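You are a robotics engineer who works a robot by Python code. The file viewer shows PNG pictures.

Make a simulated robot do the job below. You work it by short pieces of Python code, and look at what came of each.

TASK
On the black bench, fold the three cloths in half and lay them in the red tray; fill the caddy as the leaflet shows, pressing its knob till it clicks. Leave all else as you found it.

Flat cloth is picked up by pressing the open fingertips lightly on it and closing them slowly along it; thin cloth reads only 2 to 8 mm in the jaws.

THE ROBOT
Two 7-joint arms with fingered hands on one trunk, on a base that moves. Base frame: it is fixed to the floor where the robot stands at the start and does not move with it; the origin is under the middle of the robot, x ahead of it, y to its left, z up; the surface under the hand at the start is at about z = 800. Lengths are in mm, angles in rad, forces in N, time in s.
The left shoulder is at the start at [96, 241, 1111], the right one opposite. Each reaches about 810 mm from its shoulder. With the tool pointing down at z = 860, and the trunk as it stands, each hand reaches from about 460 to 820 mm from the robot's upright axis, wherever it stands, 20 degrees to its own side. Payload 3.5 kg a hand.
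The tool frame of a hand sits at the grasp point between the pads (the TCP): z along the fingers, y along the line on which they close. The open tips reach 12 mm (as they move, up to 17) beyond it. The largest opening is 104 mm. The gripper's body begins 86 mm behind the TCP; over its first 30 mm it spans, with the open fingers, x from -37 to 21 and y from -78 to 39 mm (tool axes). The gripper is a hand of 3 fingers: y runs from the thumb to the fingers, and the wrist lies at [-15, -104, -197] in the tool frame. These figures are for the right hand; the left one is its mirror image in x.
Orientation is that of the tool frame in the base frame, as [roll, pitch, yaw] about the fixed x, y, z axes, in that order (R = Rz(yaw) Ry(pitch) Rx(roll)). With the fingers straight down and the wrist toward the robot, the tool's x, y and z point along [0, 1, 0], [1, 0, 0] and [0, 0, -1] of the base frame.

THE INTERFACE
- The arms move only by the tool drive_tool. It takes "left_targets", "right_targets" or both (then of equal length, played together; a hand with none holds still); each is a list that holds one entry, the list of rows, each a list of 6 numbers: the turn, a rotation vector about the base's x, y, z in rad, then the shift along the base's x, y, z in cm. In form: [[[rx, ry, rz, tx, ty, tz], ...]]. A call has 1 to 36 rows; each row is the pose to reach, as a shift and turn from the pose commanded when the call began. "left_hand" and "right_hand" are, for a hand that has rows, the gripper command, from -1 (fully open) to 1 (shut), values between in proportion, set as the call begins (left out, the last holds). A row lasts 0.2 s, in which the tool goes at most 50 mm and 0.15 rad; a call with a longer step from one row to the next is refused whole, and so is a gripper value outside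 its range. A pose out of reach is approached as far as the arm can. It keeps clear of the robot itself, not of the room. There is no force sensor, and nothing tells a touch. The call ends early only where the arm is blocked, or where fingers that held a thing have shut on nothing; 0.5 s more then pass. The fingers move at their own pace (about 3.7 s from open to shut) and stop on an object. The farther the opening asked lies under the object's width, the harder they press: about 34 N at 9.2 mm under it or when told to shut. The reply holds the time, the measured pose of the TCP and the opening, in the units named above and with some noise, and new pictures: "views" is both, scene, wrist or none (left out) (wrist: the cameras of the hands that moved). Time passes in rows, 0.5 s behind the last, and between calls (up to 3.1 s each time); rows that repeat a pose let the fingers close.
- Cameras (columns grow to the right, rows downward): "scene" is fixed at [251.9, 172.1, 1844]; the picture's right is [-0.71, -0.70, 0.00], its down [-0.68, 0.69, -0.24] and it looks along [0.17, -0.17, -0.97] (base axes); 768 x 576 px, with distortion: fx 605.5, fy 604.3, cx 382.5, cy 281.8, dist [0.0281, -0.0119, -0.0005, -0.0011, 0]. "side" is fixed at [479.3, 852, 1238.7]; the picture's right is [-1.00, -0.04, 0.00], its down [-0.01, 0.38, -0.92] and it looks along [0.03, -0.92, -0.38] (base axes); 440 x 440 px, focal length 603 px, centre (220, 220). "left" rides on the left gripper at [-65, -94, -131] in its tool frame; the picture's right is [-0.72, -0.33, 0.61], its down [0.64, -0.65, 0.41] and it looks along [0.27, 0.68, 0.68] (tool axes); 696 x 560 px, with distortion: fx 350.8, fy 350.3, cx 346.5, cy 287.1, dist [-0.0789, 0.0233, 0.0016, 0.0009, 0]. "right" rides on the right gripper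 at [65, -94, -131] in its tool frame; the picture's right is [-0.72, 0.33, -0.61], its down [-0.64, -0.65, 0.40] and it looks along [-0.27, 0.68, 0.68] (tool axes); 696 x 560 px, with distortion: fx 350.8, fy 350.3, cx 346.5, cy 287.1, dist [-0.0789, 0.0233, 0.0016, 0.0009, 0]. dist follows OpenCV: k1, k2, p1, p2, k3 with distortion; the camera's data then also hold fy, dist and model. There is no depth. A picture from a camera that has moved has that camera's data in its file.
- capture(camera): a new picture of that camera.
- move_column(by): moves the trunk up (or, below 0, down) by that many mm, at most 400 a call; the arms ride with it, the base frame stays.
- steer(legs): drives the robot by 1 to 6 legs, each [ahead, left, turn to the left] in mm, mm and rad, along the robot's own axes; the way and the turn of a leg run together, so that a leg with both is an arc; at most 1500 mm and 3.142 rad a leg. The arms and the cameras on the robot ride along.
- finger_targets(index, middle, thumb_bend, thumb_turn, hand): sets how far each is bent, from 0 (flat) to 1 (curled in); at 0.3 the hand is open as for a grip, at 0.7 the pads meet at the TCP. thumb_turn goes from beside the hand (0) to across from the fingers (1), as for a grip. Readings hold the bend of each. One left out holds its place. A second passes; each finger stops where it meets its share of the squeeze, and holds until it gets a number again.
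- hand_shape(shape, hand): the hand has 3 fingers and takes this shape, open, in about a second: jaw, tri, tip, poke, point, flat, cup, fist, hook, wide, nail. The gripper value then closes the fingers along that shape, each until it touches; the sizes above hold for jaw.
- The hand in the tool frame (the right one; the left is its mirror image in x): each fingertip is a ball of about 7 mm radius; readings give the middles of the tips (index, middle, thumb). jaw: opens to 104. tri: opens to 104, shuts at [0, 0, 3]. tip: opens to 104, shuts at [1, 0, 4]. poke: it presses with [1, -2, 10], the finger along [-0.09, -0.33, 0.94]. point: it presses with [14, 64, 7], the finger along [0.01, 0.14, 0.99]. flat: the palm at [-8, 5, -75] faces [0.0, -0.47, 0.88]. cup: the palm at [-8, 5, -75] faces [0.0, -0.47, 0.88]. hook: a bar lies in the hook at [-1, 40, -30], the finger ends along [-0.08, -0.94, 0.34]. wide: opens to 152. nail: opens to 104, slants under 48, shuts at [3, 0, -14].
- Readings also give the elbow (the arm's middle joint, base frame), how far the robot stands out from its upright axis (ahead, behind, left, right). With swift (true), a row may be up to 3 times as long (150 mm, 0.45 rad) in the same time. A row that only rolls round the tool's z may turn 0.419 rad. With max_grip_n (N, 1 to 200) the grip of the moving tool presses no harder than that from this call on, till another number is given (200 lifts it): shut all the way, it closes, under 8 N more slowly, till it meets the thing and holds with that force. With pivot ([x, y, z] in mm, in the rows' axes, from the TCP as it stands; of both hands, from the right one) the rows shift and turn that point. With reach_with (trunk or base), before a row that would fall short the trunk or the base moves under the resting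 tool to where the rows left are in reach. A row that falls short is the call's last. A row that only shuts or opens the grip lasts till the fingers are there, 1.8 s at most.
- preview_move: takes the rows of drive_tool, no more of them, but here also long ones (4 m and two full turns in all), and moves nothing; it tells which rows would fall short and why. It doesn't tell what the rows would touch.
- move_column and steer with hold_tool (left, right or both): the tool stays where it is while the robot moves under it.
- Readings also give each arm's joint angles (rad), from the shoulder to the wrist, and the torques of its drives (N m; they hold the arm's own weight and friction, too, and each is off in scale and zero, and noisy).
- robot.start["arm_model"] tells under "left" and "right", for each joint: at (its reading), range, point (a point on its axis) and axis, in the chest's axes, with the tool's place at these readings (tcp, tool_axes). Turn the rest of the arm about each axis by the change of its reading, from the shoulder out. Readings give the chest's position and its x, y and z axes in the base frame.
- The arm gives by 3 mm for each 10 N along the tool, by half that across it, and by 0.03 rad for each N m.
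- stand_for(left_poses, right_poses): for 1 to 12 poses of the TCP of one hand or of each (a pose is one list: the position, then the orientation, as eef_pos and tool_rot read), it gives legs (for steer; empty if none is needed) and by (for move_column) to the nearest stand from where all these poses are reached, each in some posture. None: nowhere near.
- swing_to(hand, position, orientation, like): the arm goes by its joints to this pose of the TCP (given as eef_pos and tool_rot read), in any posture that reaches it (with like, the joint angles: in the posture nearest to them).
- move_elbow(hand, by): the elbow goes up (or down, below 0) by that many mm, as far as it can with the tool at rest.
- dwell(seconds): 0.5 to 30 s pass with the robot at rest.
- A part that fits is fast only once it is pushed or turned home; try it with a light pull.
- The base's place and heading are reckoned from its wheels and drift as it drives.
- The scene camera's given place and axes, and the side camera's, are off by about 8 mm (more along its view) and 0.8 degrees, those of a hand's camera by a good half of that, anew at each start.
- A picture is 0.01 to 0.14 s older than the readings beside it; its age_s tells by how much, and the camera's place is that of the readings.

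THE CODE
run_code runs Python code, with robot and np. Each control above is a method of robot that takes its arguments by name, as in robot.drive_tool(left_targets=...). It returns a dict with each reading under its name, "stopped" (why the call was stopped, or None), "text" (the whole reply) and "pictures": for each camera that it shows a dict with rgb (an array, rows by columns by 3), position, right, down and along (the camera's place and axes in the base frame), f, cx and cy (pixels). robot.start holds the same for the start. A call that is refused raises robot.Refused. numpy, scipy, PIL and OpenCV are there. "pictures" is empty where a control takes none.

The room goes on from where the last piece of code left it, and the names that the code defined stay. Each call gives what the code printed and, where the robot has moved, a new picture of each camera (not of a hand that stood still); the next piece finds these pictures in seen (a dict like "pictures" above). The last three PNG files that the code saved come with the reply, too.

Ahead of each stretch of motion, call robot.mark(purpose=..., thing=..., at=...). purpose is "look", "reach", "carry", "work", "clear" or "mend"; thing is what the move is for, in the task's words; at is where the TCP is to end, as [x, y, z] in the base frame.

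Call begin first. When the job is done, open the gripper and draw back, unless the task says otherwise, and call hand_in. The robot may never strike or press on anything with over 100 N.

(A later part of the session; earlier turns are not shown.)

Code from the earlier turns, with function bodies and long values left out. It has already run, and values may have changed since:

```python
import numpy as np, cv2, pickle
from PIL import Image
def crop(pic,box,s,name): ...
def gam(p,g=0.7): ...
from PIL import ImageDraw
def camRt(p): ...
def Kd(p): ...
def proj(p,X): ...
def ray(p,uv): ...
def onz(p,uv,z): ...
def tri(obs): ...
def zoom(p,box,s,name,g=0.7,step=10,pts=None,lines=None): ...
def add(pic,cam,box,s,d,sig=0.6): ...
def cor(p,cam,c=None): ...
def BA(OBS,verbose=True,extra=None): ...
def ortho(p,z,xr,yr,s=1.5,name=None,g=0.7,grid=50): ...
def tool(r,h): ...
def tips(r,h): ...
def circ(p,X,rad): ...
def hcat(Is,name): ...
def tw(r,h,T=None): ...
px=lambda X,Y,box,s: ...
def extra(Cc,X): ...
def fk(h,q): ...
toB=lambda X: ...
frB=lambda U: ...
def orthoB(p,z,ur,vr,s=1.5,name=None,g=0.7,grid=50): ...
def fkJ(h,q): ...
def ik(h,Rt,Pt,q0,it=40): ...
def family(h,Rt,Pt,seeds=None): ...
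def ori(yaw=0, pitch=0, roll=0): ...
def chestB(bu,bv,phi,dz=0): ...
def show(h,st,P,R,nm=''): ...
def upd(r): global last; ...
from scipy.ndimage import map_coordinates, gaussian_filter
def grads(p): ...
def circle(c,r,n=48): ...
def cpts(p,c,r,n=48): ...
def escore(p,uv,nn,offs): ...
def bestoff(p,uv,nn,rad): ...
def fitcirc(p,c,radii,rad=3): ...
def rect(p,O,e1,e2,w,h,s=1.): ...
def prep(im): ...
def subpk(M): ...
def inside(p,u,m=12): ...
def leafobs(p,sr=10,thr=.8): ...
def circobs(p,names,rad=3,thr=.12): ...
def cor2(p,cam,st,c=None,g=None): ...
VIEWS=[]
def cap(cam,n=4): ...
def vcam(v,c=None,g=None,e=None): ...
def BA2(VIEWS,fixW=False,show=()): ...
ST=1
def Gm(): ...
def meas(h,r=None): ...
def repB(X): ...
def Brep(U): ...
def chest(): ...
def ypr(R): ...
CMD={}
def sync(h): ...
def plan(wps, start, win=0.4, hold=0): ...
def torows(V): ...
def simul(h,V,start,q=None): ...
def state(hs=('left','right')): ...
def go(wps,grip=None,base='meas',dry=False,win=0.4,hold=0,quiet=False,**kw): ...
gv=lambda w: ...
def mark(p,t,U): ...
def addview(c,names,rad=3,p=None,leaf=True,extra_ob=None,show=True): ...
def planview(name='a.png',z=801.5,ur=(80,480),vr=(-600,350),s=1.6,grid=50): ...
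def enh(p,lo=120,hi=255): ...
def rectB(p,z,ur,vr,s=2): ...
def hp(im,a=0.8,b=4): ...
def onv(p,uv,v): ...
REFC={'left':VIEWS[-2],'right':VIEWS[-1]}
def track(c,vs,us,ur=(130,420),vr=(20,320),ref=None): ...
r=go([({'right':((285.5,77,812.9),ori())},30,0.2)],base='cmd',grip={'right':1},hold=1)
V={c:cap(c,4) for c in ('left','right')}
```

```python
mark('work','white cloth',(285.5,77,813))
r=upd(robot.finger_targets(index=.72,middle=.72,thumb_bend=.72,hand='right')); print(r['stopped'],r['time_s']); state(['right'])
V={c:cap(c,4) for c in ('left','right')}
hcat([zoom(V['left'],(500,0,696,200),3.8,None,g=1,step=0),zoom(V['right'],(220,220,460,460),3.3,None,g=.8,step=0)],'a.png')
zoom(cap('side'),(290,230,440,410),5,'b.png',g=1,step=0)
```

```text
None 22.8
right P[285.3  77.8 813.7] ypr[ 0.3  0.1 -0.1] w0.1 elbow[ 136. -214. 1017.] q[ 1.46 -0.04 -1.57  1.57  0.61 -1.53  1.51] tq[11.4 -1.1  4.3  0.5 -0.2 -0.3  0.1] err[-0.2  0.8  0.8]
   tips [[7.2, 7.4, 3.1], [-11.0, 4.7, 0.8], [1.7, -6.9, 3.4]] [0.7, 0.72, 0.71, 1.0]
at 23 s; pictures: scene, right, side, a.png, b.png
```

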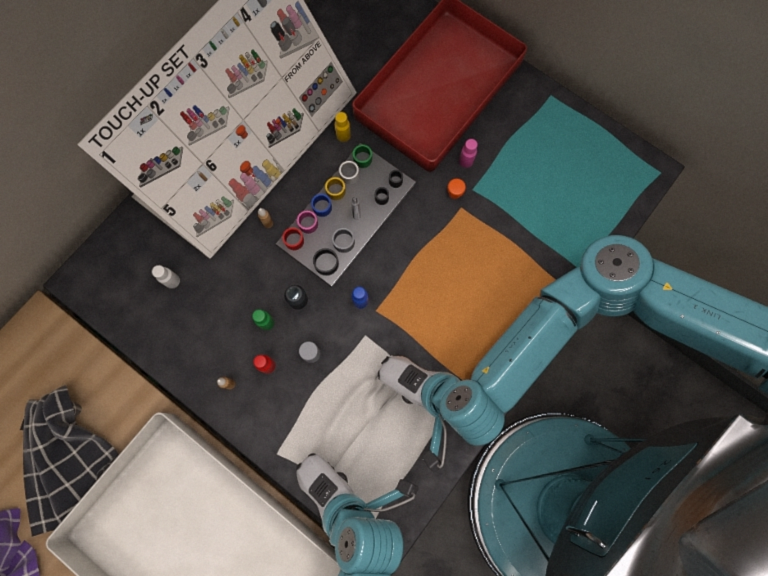

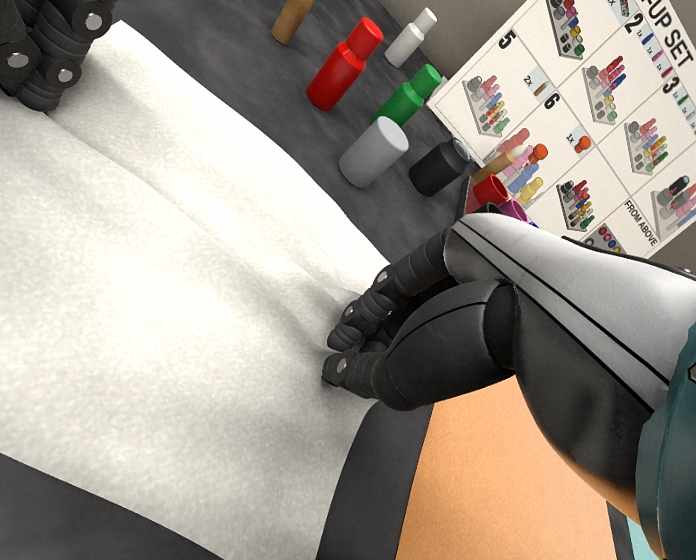

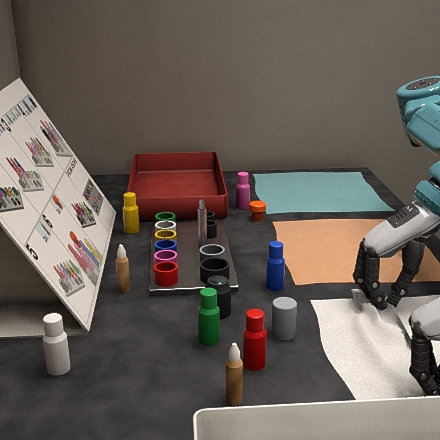

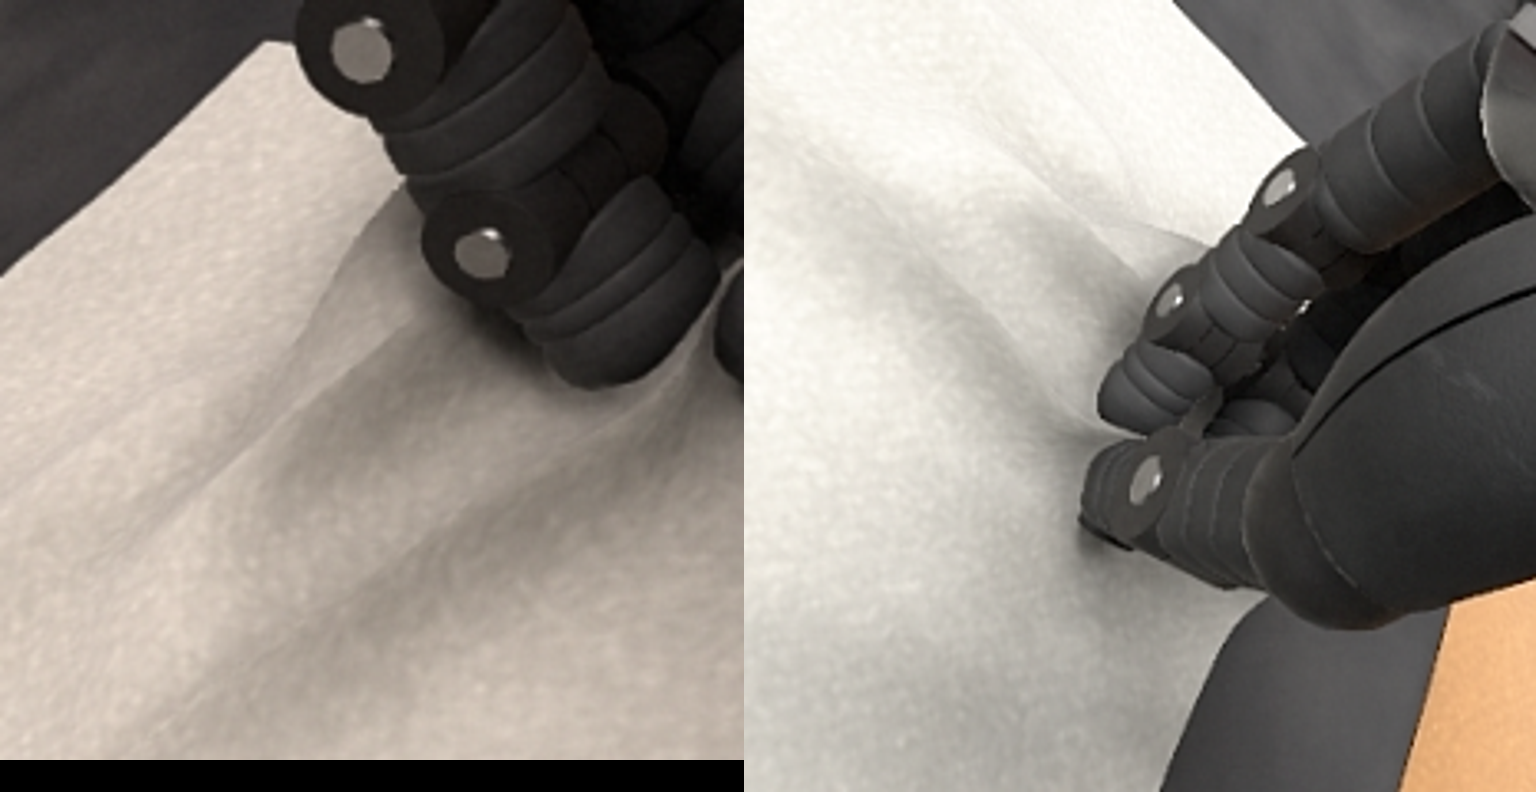

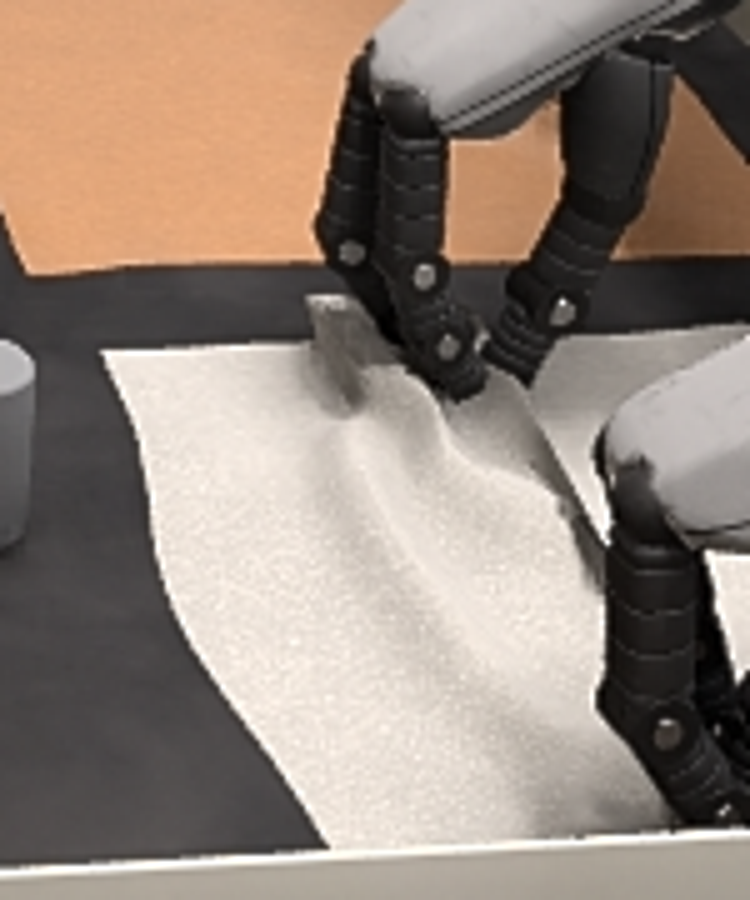

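```python
mark('work','white cloth',(288,265,862))
r=go([({'left':((288,265,862),ori()),'right':((286,77,862),ori())},40)])
zoom(cap('side'),(290,200,440,410),5,'b.png',g=1,step=0)
```

```text
t 25.1
left P[288.3 265.6 860.5] ypr[ 0.1 -0.1 -0. ] w0.0 elbow[  33.  515. 1040.] q[ 1.05  1.22 -0.96  2.3   0.76 -1.37  1.13] tq[ 8.5  3.7  7.   1.3 -0.5  0.4  0.1] err[ 0.3  0.6 -1.5]
   tips [[-6.3, 4.5, 4.3], [12.5, 2.0, 3.7], [0.7, -2.9, 1.0]] [0.7, 0.71, 0.72, 1.0]
right P[285.9  76.5 861.7] ypr[-0.2  0.  -0. ] w0.0 elbow[ 142. -215. 1038.] q[ 1.53 -0.04 -1.49  1.61  0.67 -1.63  1.48] tq[12.3 -1.7  4.8  0.4 -0.4 -0.2  0.2] err[-0.1 -0.5 -0.3]
   tips [[6.4, 7.2, 3.3], [-11.0, 4.7, 0.8], [0.6, -6.7, 2.8]] [0.71, 0.72, 0.71, 1.0]
at 25 s; pictures: scene, right, left, side, b.png
```

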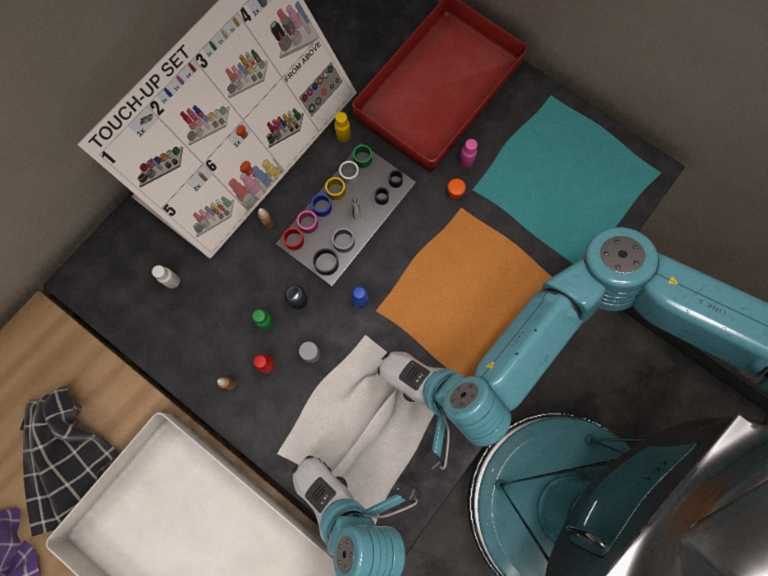

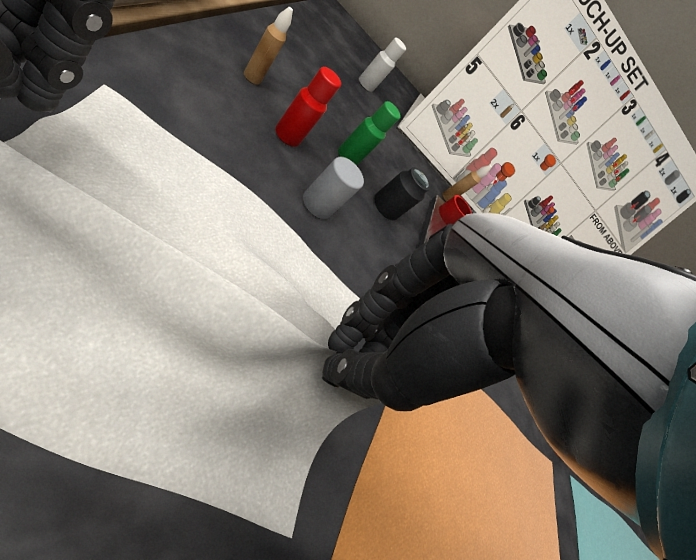

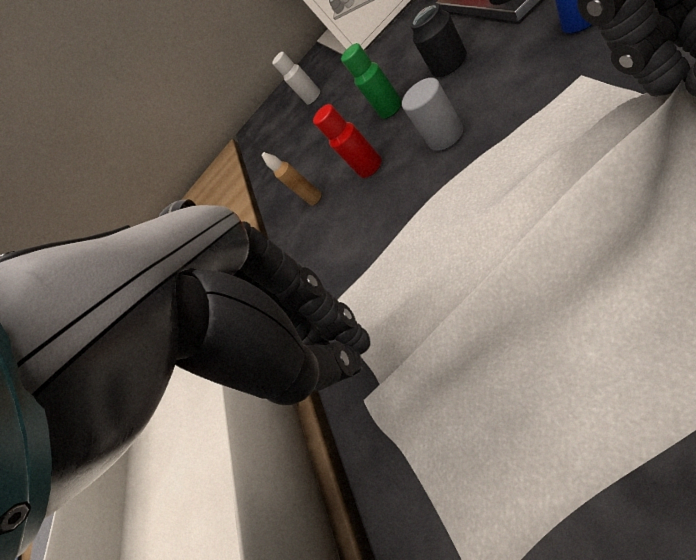

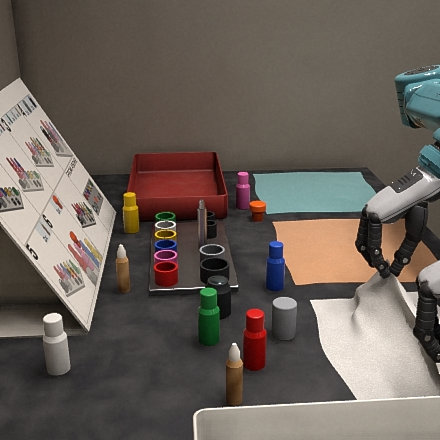

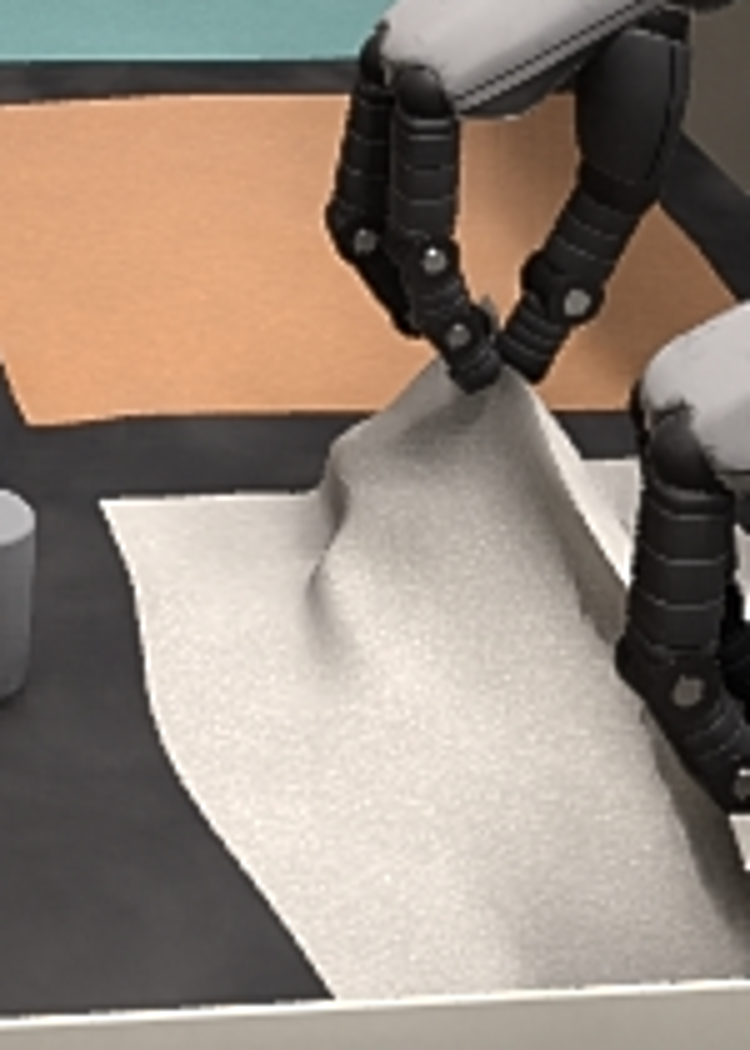

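```python
V={c:cap(c,6) for c in ('left','right')}
import matplotlib; matplotlib.use('Agg'); import matplotlib.pyplot as plt
def edgeprof(p,u0,vr,z=801):
    s=4; I=rectB(p,z,(u0-14,u0+14),vr,s).astype(float).mean(2); g=np.abs(gaussian_filter(I,(2,2),order=(1,0))); j=g.argmax(0).clip(1,len(g)-2); i=np.arange(g.shape[1])
    a,b,c=g[j-1,i],g[j,i],g[j+1,i]; return vr[1]-i/s,u0+14-(j+.5*(a-c)/(a-2*b+c))/s
fig,ax=plt.subplots(2,1,figsize=(14,8))
for vw,u0,vr in ((VIEWS[4],150,(50,290)),(VIEWS[4],400,(48,288)),(VIEWS[-2],400,(90,270))):
    v_,u_=edgeprof(vcam(vw),u0,vr); ax[0].plot(v_,u_-u0); ax[1].plot(v_,gaussian_filter(u_,6,order=1)*4)
ax[1].set_ylim(-.2,.2); plt.savefig('a.png',dpi=80); plt.close()
# material coordinates up the near face, by affine patch tracking
def matmap(c,pic,start,dirn,n,ref=None,ur=(130,420),vr=(20,320),z=801,rad=50):
    I0=hp(rectB(vcam(ref or REFC[c]),801,ur,vr)); q=cor2(pic,c,ST); I1=hp(rectB(q,z,(100,420),(0,340)))
    out=[]
    for k in range(n):
        u_,v_=np.array(start)+k*np.array(dirn); j=int((420-u_)*2); i=int((340-v_)*2); best=(0,)
        for su in (.7,.8,.9,1,1.15,1.3,1.5):
            for sv in (1,1.08,1.16,1.25):
                for sh in (-.4,-.2,0,.2,.4):
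                    M=np.array([[sv,sh,i-20*sv-10*sh],[0,su,j-10*su]],np.float32)
                    T=cv2.warpAffine(I1,M,(41,21),flags=cv2.INTER_LINEAR|cv2.WARP_INVERSE_MAP)
                    i0=int((vr[1]-v_)*2); lo=max(0,i0-70)
                    Mx=cv2.matchTemplate(I0[:,lo:i0+70],T,cv2.TM_CCOEFF_NORMED); jj,ii=np.unravel_index(Mx.argmax(),Mx.shape)
                    if Mx.max()>best[0]: best=(round(float(Mx.max()),2),ur[1]-(jj+10)/2,vr[1]-(ii+lo+20)/2,su,sv,sh)
        print((u_,v_),best)
matmap('left',V['left'],(230,220),(8,0),11)
orthoB(cor2(V['left'],'left',ST),801,(160,420),(40,320),3,'b.png',g=1,grid=20)
```

```text
Traceback (most recent call last):
  File "code31", line 3, in <module>
    import matplotlib; matplotlib.use('Agg'); import matplotlib.pyplot as plt
    ^^^^^^^^^^^^^^^^^
ModuleNotFoundError: No module named 'matplotlib'
at 25 s; pictures: none, as the robot has not moved
```

```python
def plot(curves,name,xr,yr,size=(1400,400)):
    I=Image.new('RGB',size,'white'); D=ImageDraw.Draw(I); f=lambda x,y:((x-xr[0])/(xr[1]-xr[0])*size[0],(yr[1]-y)/(yr[1]-yr[0])*size[1])
    for x in range(int(np.ceil(xr[0]/10)*10),int(xr[1]),10): D.line([f(x,yr[0]),f(x,yr[1])],fill=(225,225,225)); D.text(f(x,yr[1]),str(x),fill='black')
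    for (x,y),c in zip(curves,['red','blue','green','black','orange']): D.line([f(a,b) for a,b in zip(x,y)],fill=c)
    I.save(name)
def edgeprof(p,u0,vr,z=801):
    s=4; I=rectB(p,z,(u0-14,u0+14),vr,s).astype(float).mean(2); g=np.abs(gaussian_filter(I,(2,2),order=(1,0))); j=g.argmax(0).clip(1,len(g)-2); i=np.arange(g.shape[1])
    a,b,c=g[j-1,i],g[j,i],g[j+1,i]; return vr[1]-i/s,u0+14-(j+.5*(a-c)/(a-2*b+c))/s
cv=[]
for vw,u0,vr in ((VIEWS[4],150,(50,290)),(VIEWS[4],400,(48,288)),(VIEWS[-2],400,(90,270))):
    v_,u_=edgeprof(vcam(vw),u0,vr); cv.append((v_,gaussian_filter(u_,6,order=1)*4))
plot(cv,'a.png',(40,300),(-.2,.2))
def matmap(c,pic,start,dirn,n,ref=None,ur=(130,420),vr=(20,320),z=801,rad=50):
    I0=hp(rectB(vcam(ref or REFC[c]),801,ur,vr)); q=cor2(pic,c,ST); I1=hp(rectB(q,z,(100,420),(0,340)))
    for k in range(n):
        u_,v_=np.array(start)+k*np.array(dirn); j=int((420-u_)*2); i=int((340-v_)*2); best=(0,)
        for su in (.7,.8,.9,1,1.15,1.3,1.5):
            for sv in (1,1.08,1.16,1.25):
                for sh in (-.4,-.2,0,.2,.4):
                    M=np.array([[sv,sh,i-20*sv-10*sh],[0,su,j-10*su]],np.float32)
                    T=cv2.warpAffine(I1,M,(41,21),flags=cv2.INTER_LINEAR|cv2.WARP_INVERSE_MAP)
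                    i0=int((vr[1]-v_)*2); lo=max(0,i0-70)
                    Mx=cv2.matchTemplate(I0[:420,lo:i0+70],T,cv2.TM_CCOEFF_NORMED); jj,ii=np.unravel_index(Mx.argmax(),Mx.shape)
                    if Mx.max()>best[0]: best=(round(float(Mx.max()),2),float(ur[1]-(jj+10)/2),float(vr[1]-(ii+lo+20)/2),su,sv,sh)
        print((int(u_),int(v_)),best)
matmap('left',V['left'],(246,220),(8,0),11)
orthoB(cor2(V['left'],'left',ST),801,(160,420),(40,320),3,'b.png',g=1,grid=20)
```

```text
(246, 220) (0.43, 411.5, 223.5, 0.7, 1, -0.2)
(254, 220) (0.44, 388.0, 205.5, 0.7, 1.08, -0.2)
(262, 220) (0.59, 220.5, 227.5, 1.15, 1, 0.2)
(270, 220) (0.54, 229.0, 225.0, 0.8, 1, 0.4)
(278, 220) (0.46, 237.5, 222.5, 0.9, 1.08, 0.4)
(286, 220) (0.6, 244.5, 220.5, 1.3, 1.08, 0.4)
(294, 220) (0.59, 249.5, 219.0, 1.5, 1.16, 0.2)
(302, 220) (0.73, 399.0, 207.5, 1.15, 1, 0.2)
(310, 220) (0.76, 406.0, 208.0, 1.15, 1, -0.2)
(318, 220) (0.65, 329.5, 223.5, 1, 1, 0)
(326, 220) (0.61, 337.5, 223.0, 1, 1, 0.2)
at 25 s; pictures: a.png, b.png
```

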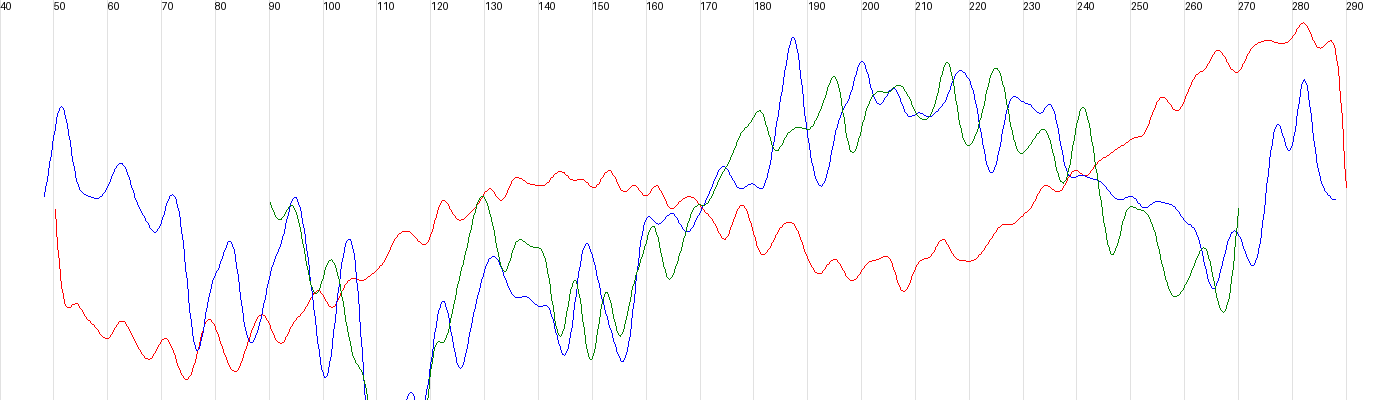

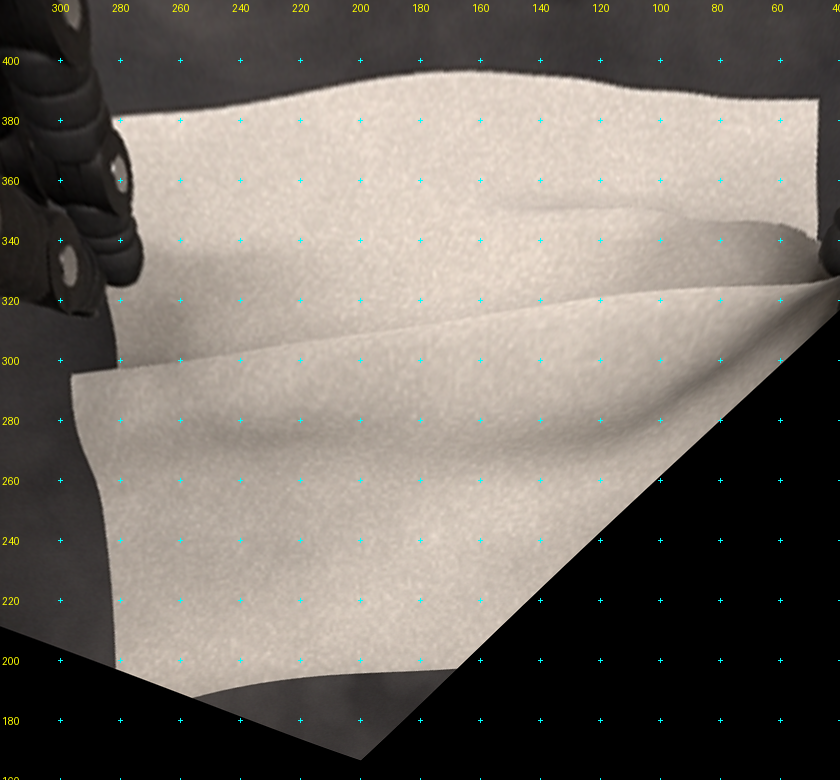

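```python
mark('mend','white cloth',(280,265,812))
r=go([({'left':((283,262,826),ori()),'right':((282,77,822),ori())},40,1.2)],grip={'left':gv(34)},quiet=True)
r=go([({'left':((283,262,822),ori()),'right':((282,77,820),ori())},40,1.0),({'left':((283,262,811.6),ori()),'right':((282,77,811.6),ori())},25)],grip={'right':gv(34)})
zoom(cap('side'),(290,230,440,410),4,'b.png',g=1,step=0)
```

```text
t 30.0
left P[282.9 262.5 812.7] ypr[ 0.1 -0.1 -0. ] w34.4 elbow[  28.  513. 1023.] q[ 0.94  1.2  -1.02  2.27  0.61 -1.28  1.19] tq[ 7.5  3.8  6.2  1.7 -0.4  0.2  0.1] err[-0.1  0.5  1.1]
   tips [[-6.2, 23.8, 3.9], [11.4, 24.2, 4.5], [-0.2, -24.7, 2.5]] [0.57, 0.57, 0.57, 1.0]
right P[282.8  76.9 812.6] ypr[-0.3  0.1 -0. ] w34.2 elbow[ 135. -214. 1015.] q[ 1.46 -0.04 -1.57  1.58  0.6  -1.55  1.52] tq[11.3 -1.6  4.7  0.6 -0.4 -0.2  0.2] err[ 0.8 -0.1  1. ]
   tips [[5.5, 24.5, 4.2], [-10.9, 23.1, 3.1], [0.2, -24.9, 2.9]] [0.57, 0.57, 0.57, 1.0]
at 30 s; pictures: scene, right, left, side, b.png
```

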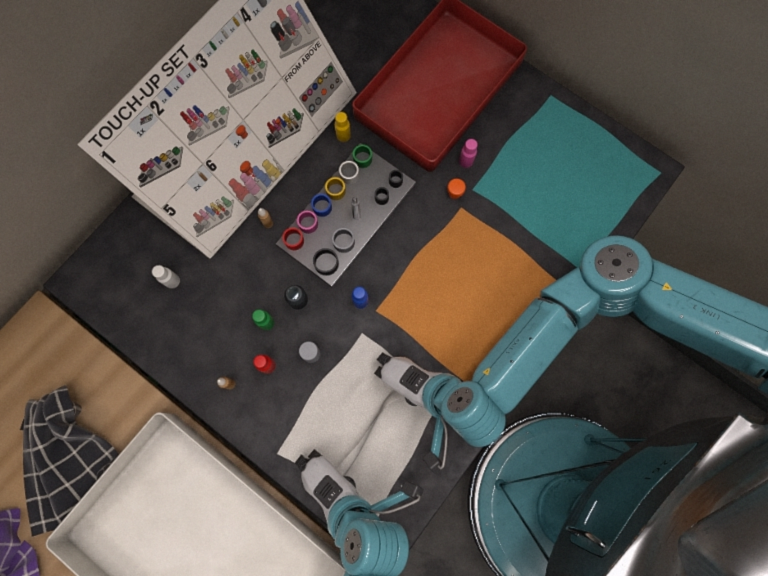

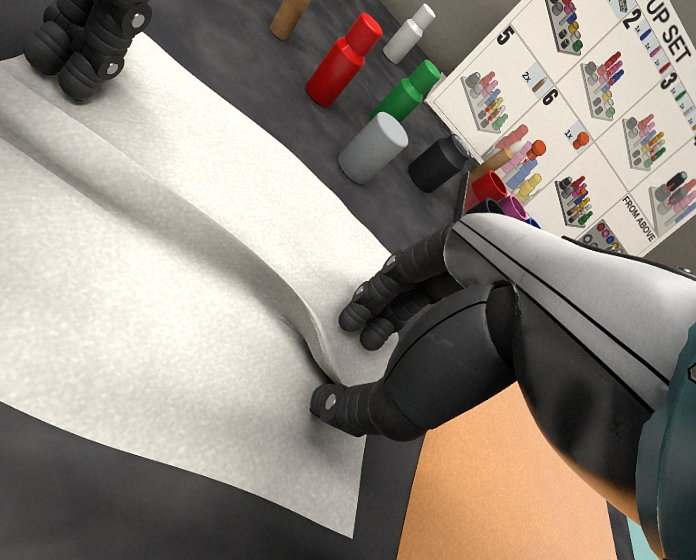

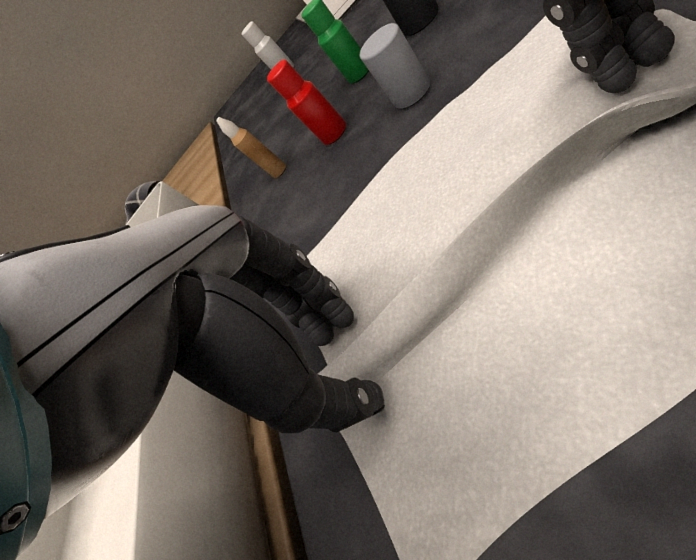

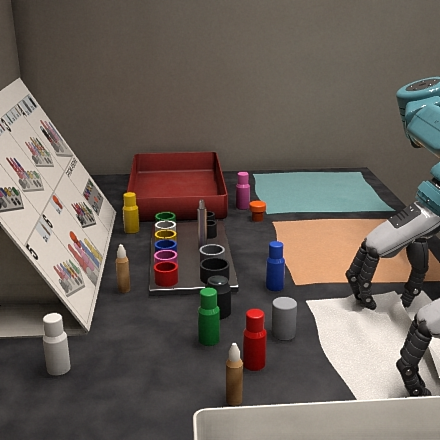

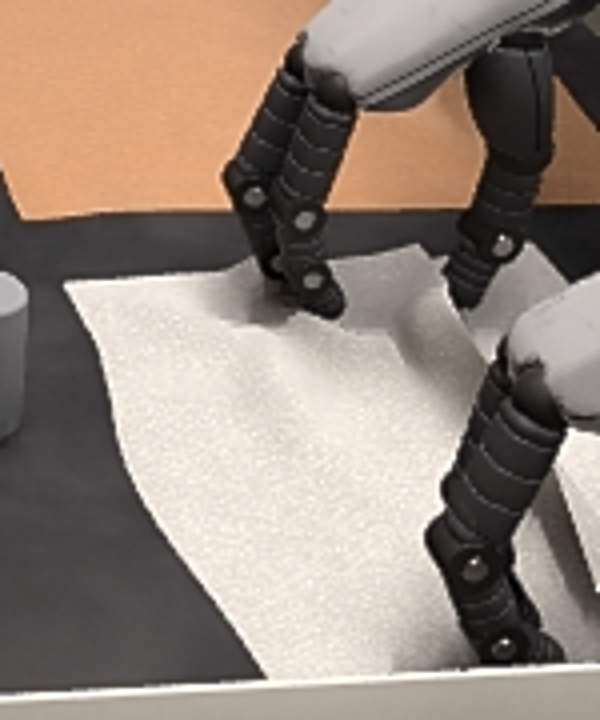

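```python
p=planview(ur=(100,440),vr=(0,340),s=2.5,grid=25)
V={c:cap(c,6) for c in ('left','right')}
hcat([orthoB(cor2(V[c],c,ST),801,(160,420),(20,320),2.5,None,g=1.3,grid=20) for c in V],'b.png')
track('left',(235,200),range(190,370,10)); track('right',(110,140),range(190,370,10))
```

```text
left 235  200:(50,-3)
left 200  190:(40,0) 310:(-10,-3) 350:(-10,-0) 360:(-10,0)
right 110  190:(14,-1) 200:(48,-9)
right 140  210:(42,9) 360:(-5,2)
at 30 s; pictures: a.png, b.png
```

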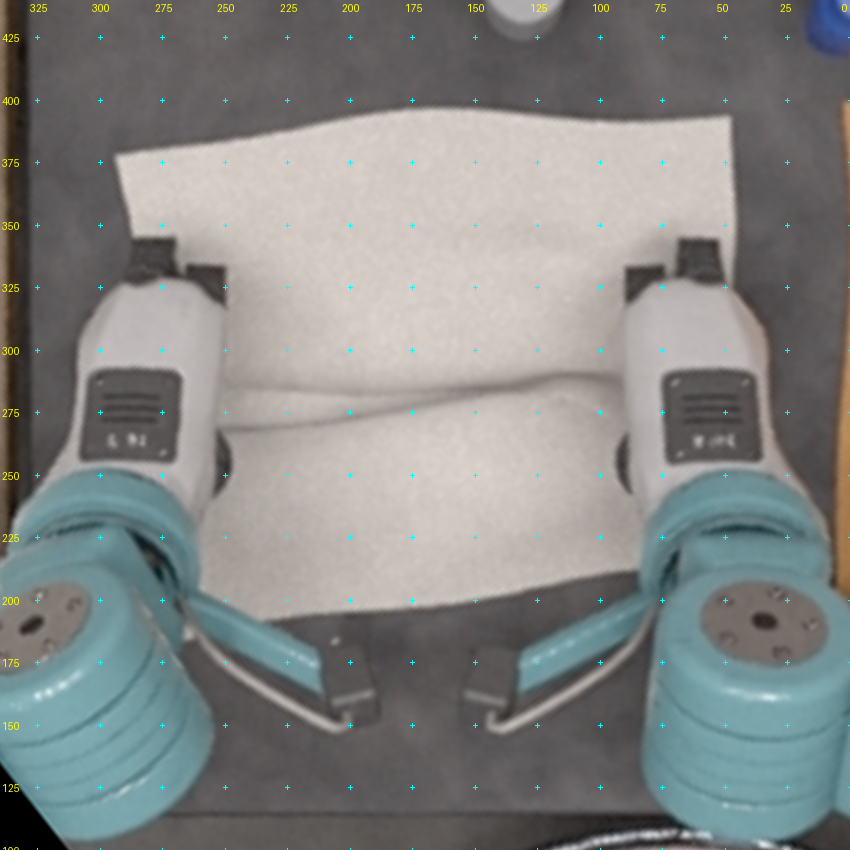

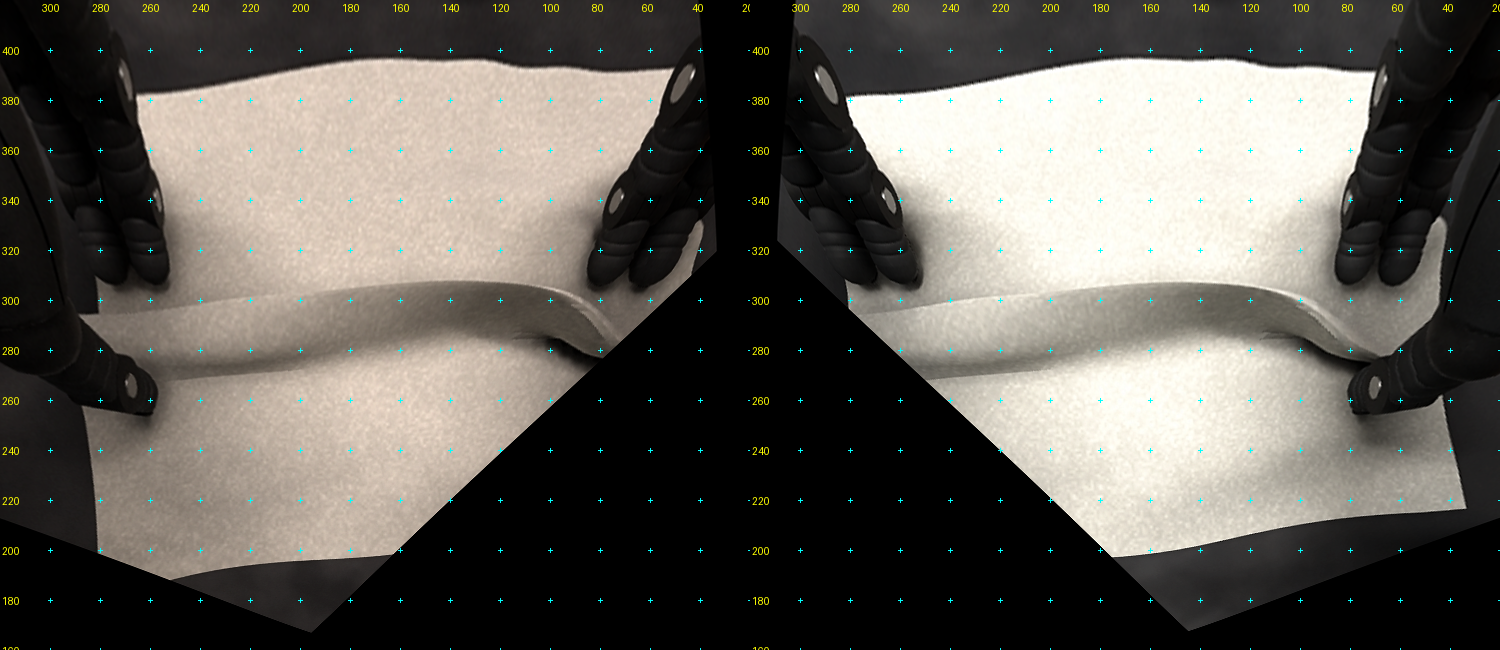

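```python
def matpt(c,pic,uv_,ref=None,z=801,hu=6,hv=22,sus=(.5,.6,.7,.85,1,1.15,1.3,1.5,1.7),flip=False):
    ur,vr=(130,420),(20,320)
    R0=rectB(vcam(ref or REFC[c]),801,ur,vr); I0=hp(R0,.8,2.5); ok=cv2.erode((R0.mean(2)>110).astype(np.uint8),np.ones((2*hu+5,2*hv+5),np.uint8))[hu:-hu,hv:-hv]
    I1=hp(rectB(cor2(pic,c,ST),z,(100,420),(0,340)),.8,2.5); u_,v_=uv_; j=(420-u_)*2; i=(340-v_)*2; res=[]
    for su in sus:
        for sv in (1,1.04,1.08,1.13,1.18):
            for sh in (-.6,-.4,-.2,0,.2,.4,.6):
                for ro in (-.16,-.08,0,.08,.16):
                    s_=-su if flip else su
                    M=np.array([[sv,sh,i-hv*sv-hu*sh],[ro,s_,j-hu*s_-hv*ro]],np.float32)
                    T=cv2.warpAffine(I1,M,(2*hv+1,2*hu+1),flags=cv2.INTER_LINEAR|cv2.WARP_INVERSE_MAP)
                    i0=int((vr[1]-v_)*2)-hv; lo=max(0,i0-40)
                    Mx=cv2.matchTemplate(I0[:,lo:i0+40+2*hv],T,cv2.TM_CCOEFF_NORMED); Mx*=ok[:,lo:lo+Mx.shape[1]]; jj,ii=np.unravel_index(Mx.argmax(),Mx.shape)
                    res.append((round(float(Mx.max()),2),float(ur[1]-(jj+hu)/2),float(vr[1]-(ii+lo+hv)/2),su,sv,sh,ro))
    res.sort(reverse=True); alt=next(r_ for r_ in res if abs(r_[1]-res[0][1])>4); print(c,uv_,res[0],'next',alt[:3])
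for uv_ in [(260,230),(281,236),(289,236),(286,215),(292,200),(294,170),(296,140),(310,200)]: matpt('left',V['left'],uv_)
for uv_ in [(270,120),(296,130),(294,160),(288,200)]: matpt('right',V['right'],uv_)
```

```text
left (260, 230) (0.78, 220.0, 238.0, 1.15, 1, 0.2, -0.16) next (0.48, 355.0, 221.0)
left (281, 236) (0.75, 245.5, 237.5, 1.3, 1.13, 0.4, -0.08) next (0.56, 206.0, 229.0)
left (289, 236) (0.88, 251.0, 236.0, 1.5, 1.08, 0.2, -0.08) next (0.55, 375.5, 253.5)
left (286, 215) (0.81, 248.0, 217.5, 1.5, 1.08, 0.4, -0.16) next (0.49, 373.5, 208.0)
left (292, 200) (0.81, 250.5, 204.0, 1.5, 1.13, 0.2, -0.16) next (0.51, 182.5, 202.0)
left (294, 170) (0.81, 249.5, 177.5, 1.3, 1.13, -0.2, -0.08) next (0.49, 381.0, 181.5)
left (296, 140) (0.77, 248.5, 150.5, 1, 1.08, -0.4, -0.08) next (0.51, 311.5, 140.0)
left (310, 200) (0.87, 319.5, 203.5, 1, 1, 0, -0.08) next (0.51, 387.5, 208.0)
right (270, 120) (0.7, 216.0, 126.0, 1, 1, 0.2, -0.16) next (0.48, 379.5, 138.0)
right (296, 130) (0.74, 247.0, 136.0, 0.85, 1.08, -0.2, -0.08) next (0.46, 389.5, 144.0)
right (294, 160) (0.75, 247.5, 163.0, 1.15, 1.08, 0.2, -0.08) next (0.49, 297.5, 178.5)
right (288, 200) (0.78, 247.0, 199.0, 1.3, 1.08, 0.4, -0.16) next (0.5, 394.5, 194.0)
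at 30 s; pictures: none, as the robot has not moved
```

```python
mark('mend','white cloth',(264,262,812))
r=go([({'left':((266,262,811.3),ori()),'right':((262,77,811.3),ori())},30,2.0)],base='cmd',grip={'left':gv(94),'right':-1})
p=planview(ur=(100,440),vr=(0,340),s=2.5,grid=25)
```

```text
t 37.7
left P[266.8 261.8 812.4] ypr[-0.1  0.2 -0.1] w94.3 elbow[  20.  518. 1027.] q[ 0.91  1.23 -1.02  2.33  0.58 -1.29  1.23] tq[6.2 4.3 5.1 2.1 0.1 0.1 0.1] err[ 0.8 -0.2  1.1]
   tips [[-6.9, 54.3, 4.2], [10.5, 55.0, 3.1], [0.6, -54.6, 3.2]] [0.34, 0.33, 0.34, 0.98]
right P[262.5  76.6 812.2] ypr[-0.2  0.2 -0. ] w97.2 elbow[ 133. -216. 1010.] q[ 1.44 -0.04 -1.58  1.66  0.58 -1.6   1.57] tq[10.1 -2.3  4.4  1.2 -0.1 -0.1  0.2] err[ 0.5 -0.4  0.9]
   tips [[6.4, 58.6, 2.0], [-10.3, 60.0, 4.2], [0.0, -59.3, 0.7]] [0.3, 0.3, 0.35, 0.97]
at 38 s; pictures: scene, right, left, side, a.png
```

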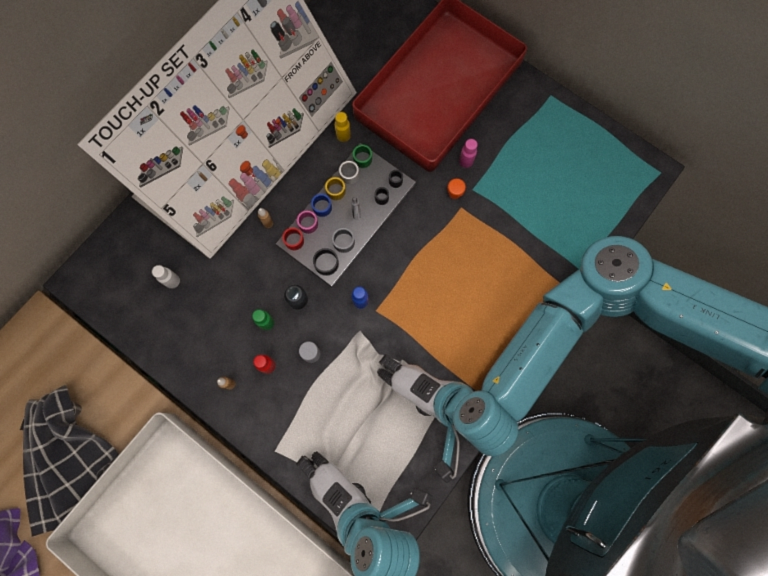

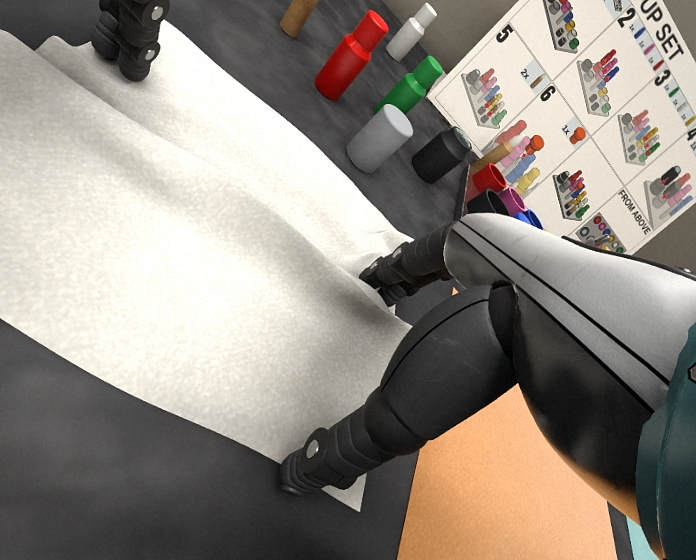

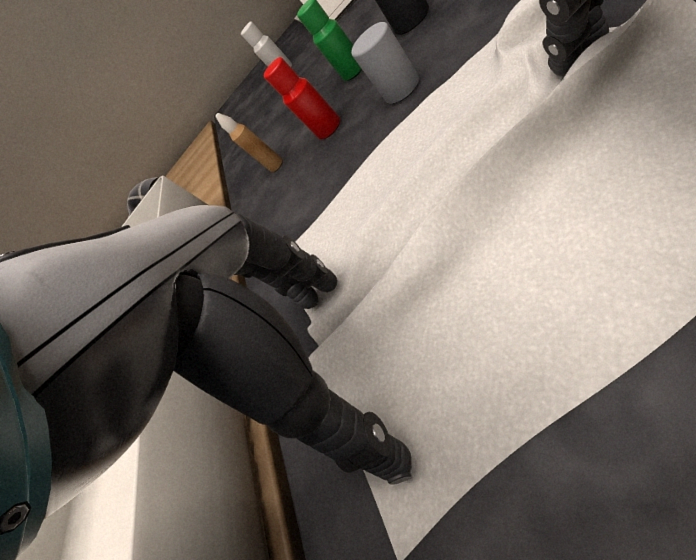

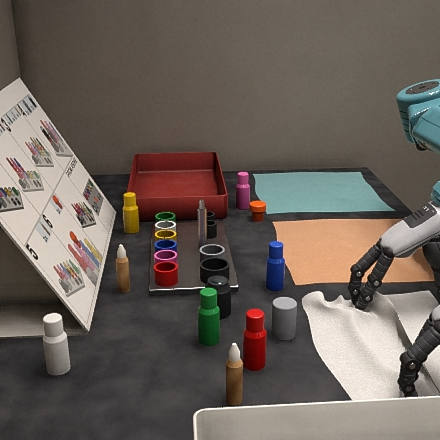

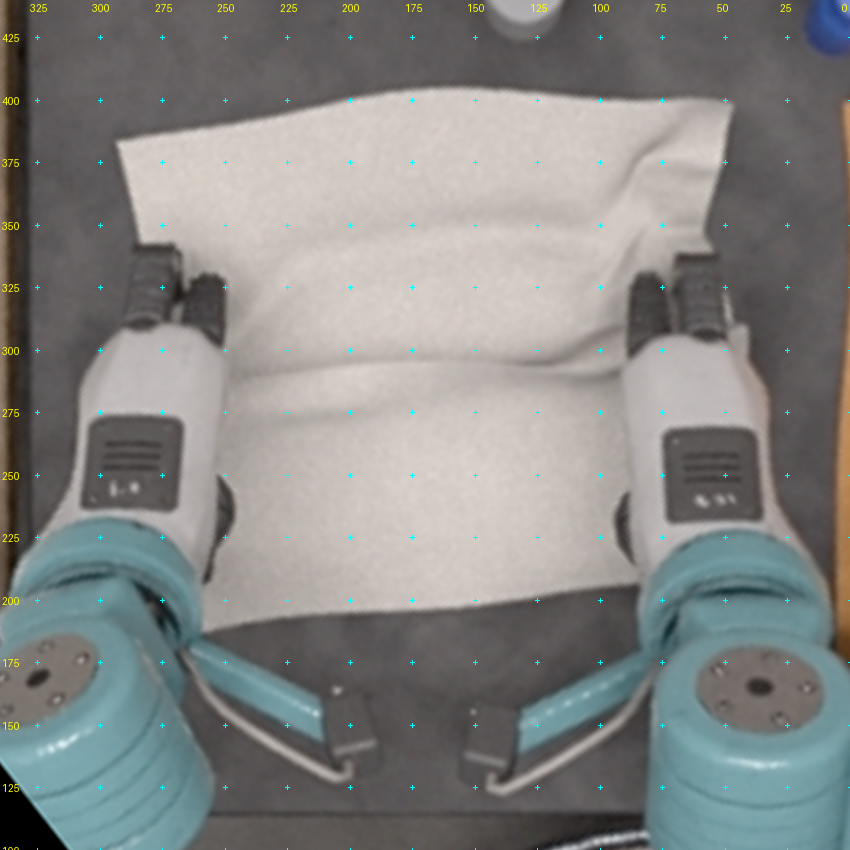

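```python
mark('mend','white cloth',(266,262,900))
r=upd(robot.move_column(by=90)); print(r['stopped'],r['time_s'],r['chest position'],r['chest axes'],r['trunk travel left (down, up)'],r['stands out'])
CMD.clear(); state()
p=planview(ur=(100,440),vr=(0,340),s=2.5,grid=25)
V={c:cap(c,4) for c in ('left','right')}
hcat([orthoB(cor2(V[c],c,ST),801,(160,420),(20,320),2.5,None,g=1.3,grid=20) for c in V],'b.png')
```

```text
None 39.4 [-169.0, -0.7, 1206.2] [[0.9918, 0.0009, -0.1276], [-0.0009, 1.0, -0.0001], [0.1276, 0.0002, 0.9918]] [-300.0, 454.0] [550.0, 240.0, 570.0, 300.0]
left P[267.  262.8 900.8] ypr[-0.2  0.1 -0.1] w93.5 elbow[ -10.  496. 1062.] q[ 0.57  1.04 -0.65  2.22  0.56 -1.38  1.  ] tq[ 8.6  5.2  7.   3.2 -0.4  0.3  0.2]
   tips [[-6.9, 54.3, 4.2], [11.7, 53.9, 4.7], [0.6, -54.6, 3.2]] [0.34, 0.34, 0.34, 0.98]
right P[262.2  76.6 900.3] ypr[ 0.2 -0.1  0.1] w97.2 elbow[  48. -181. 1010.] q[ 0.94 -0.13 -1.12  1.55  0.13 -1.69  1.06] tq[11.  -4.2  3.5  4.4 -0.3 -0.   0.2]
   tips [[6.4, 58.6, 2.0], [-11.0, 58.5, 4.2], [0.0, -59.3, 0.7]] [0.3, 0.3, 0.35, 0.97]
at 40 s; pictures: scene, right, left, side, a.png, b.png
```

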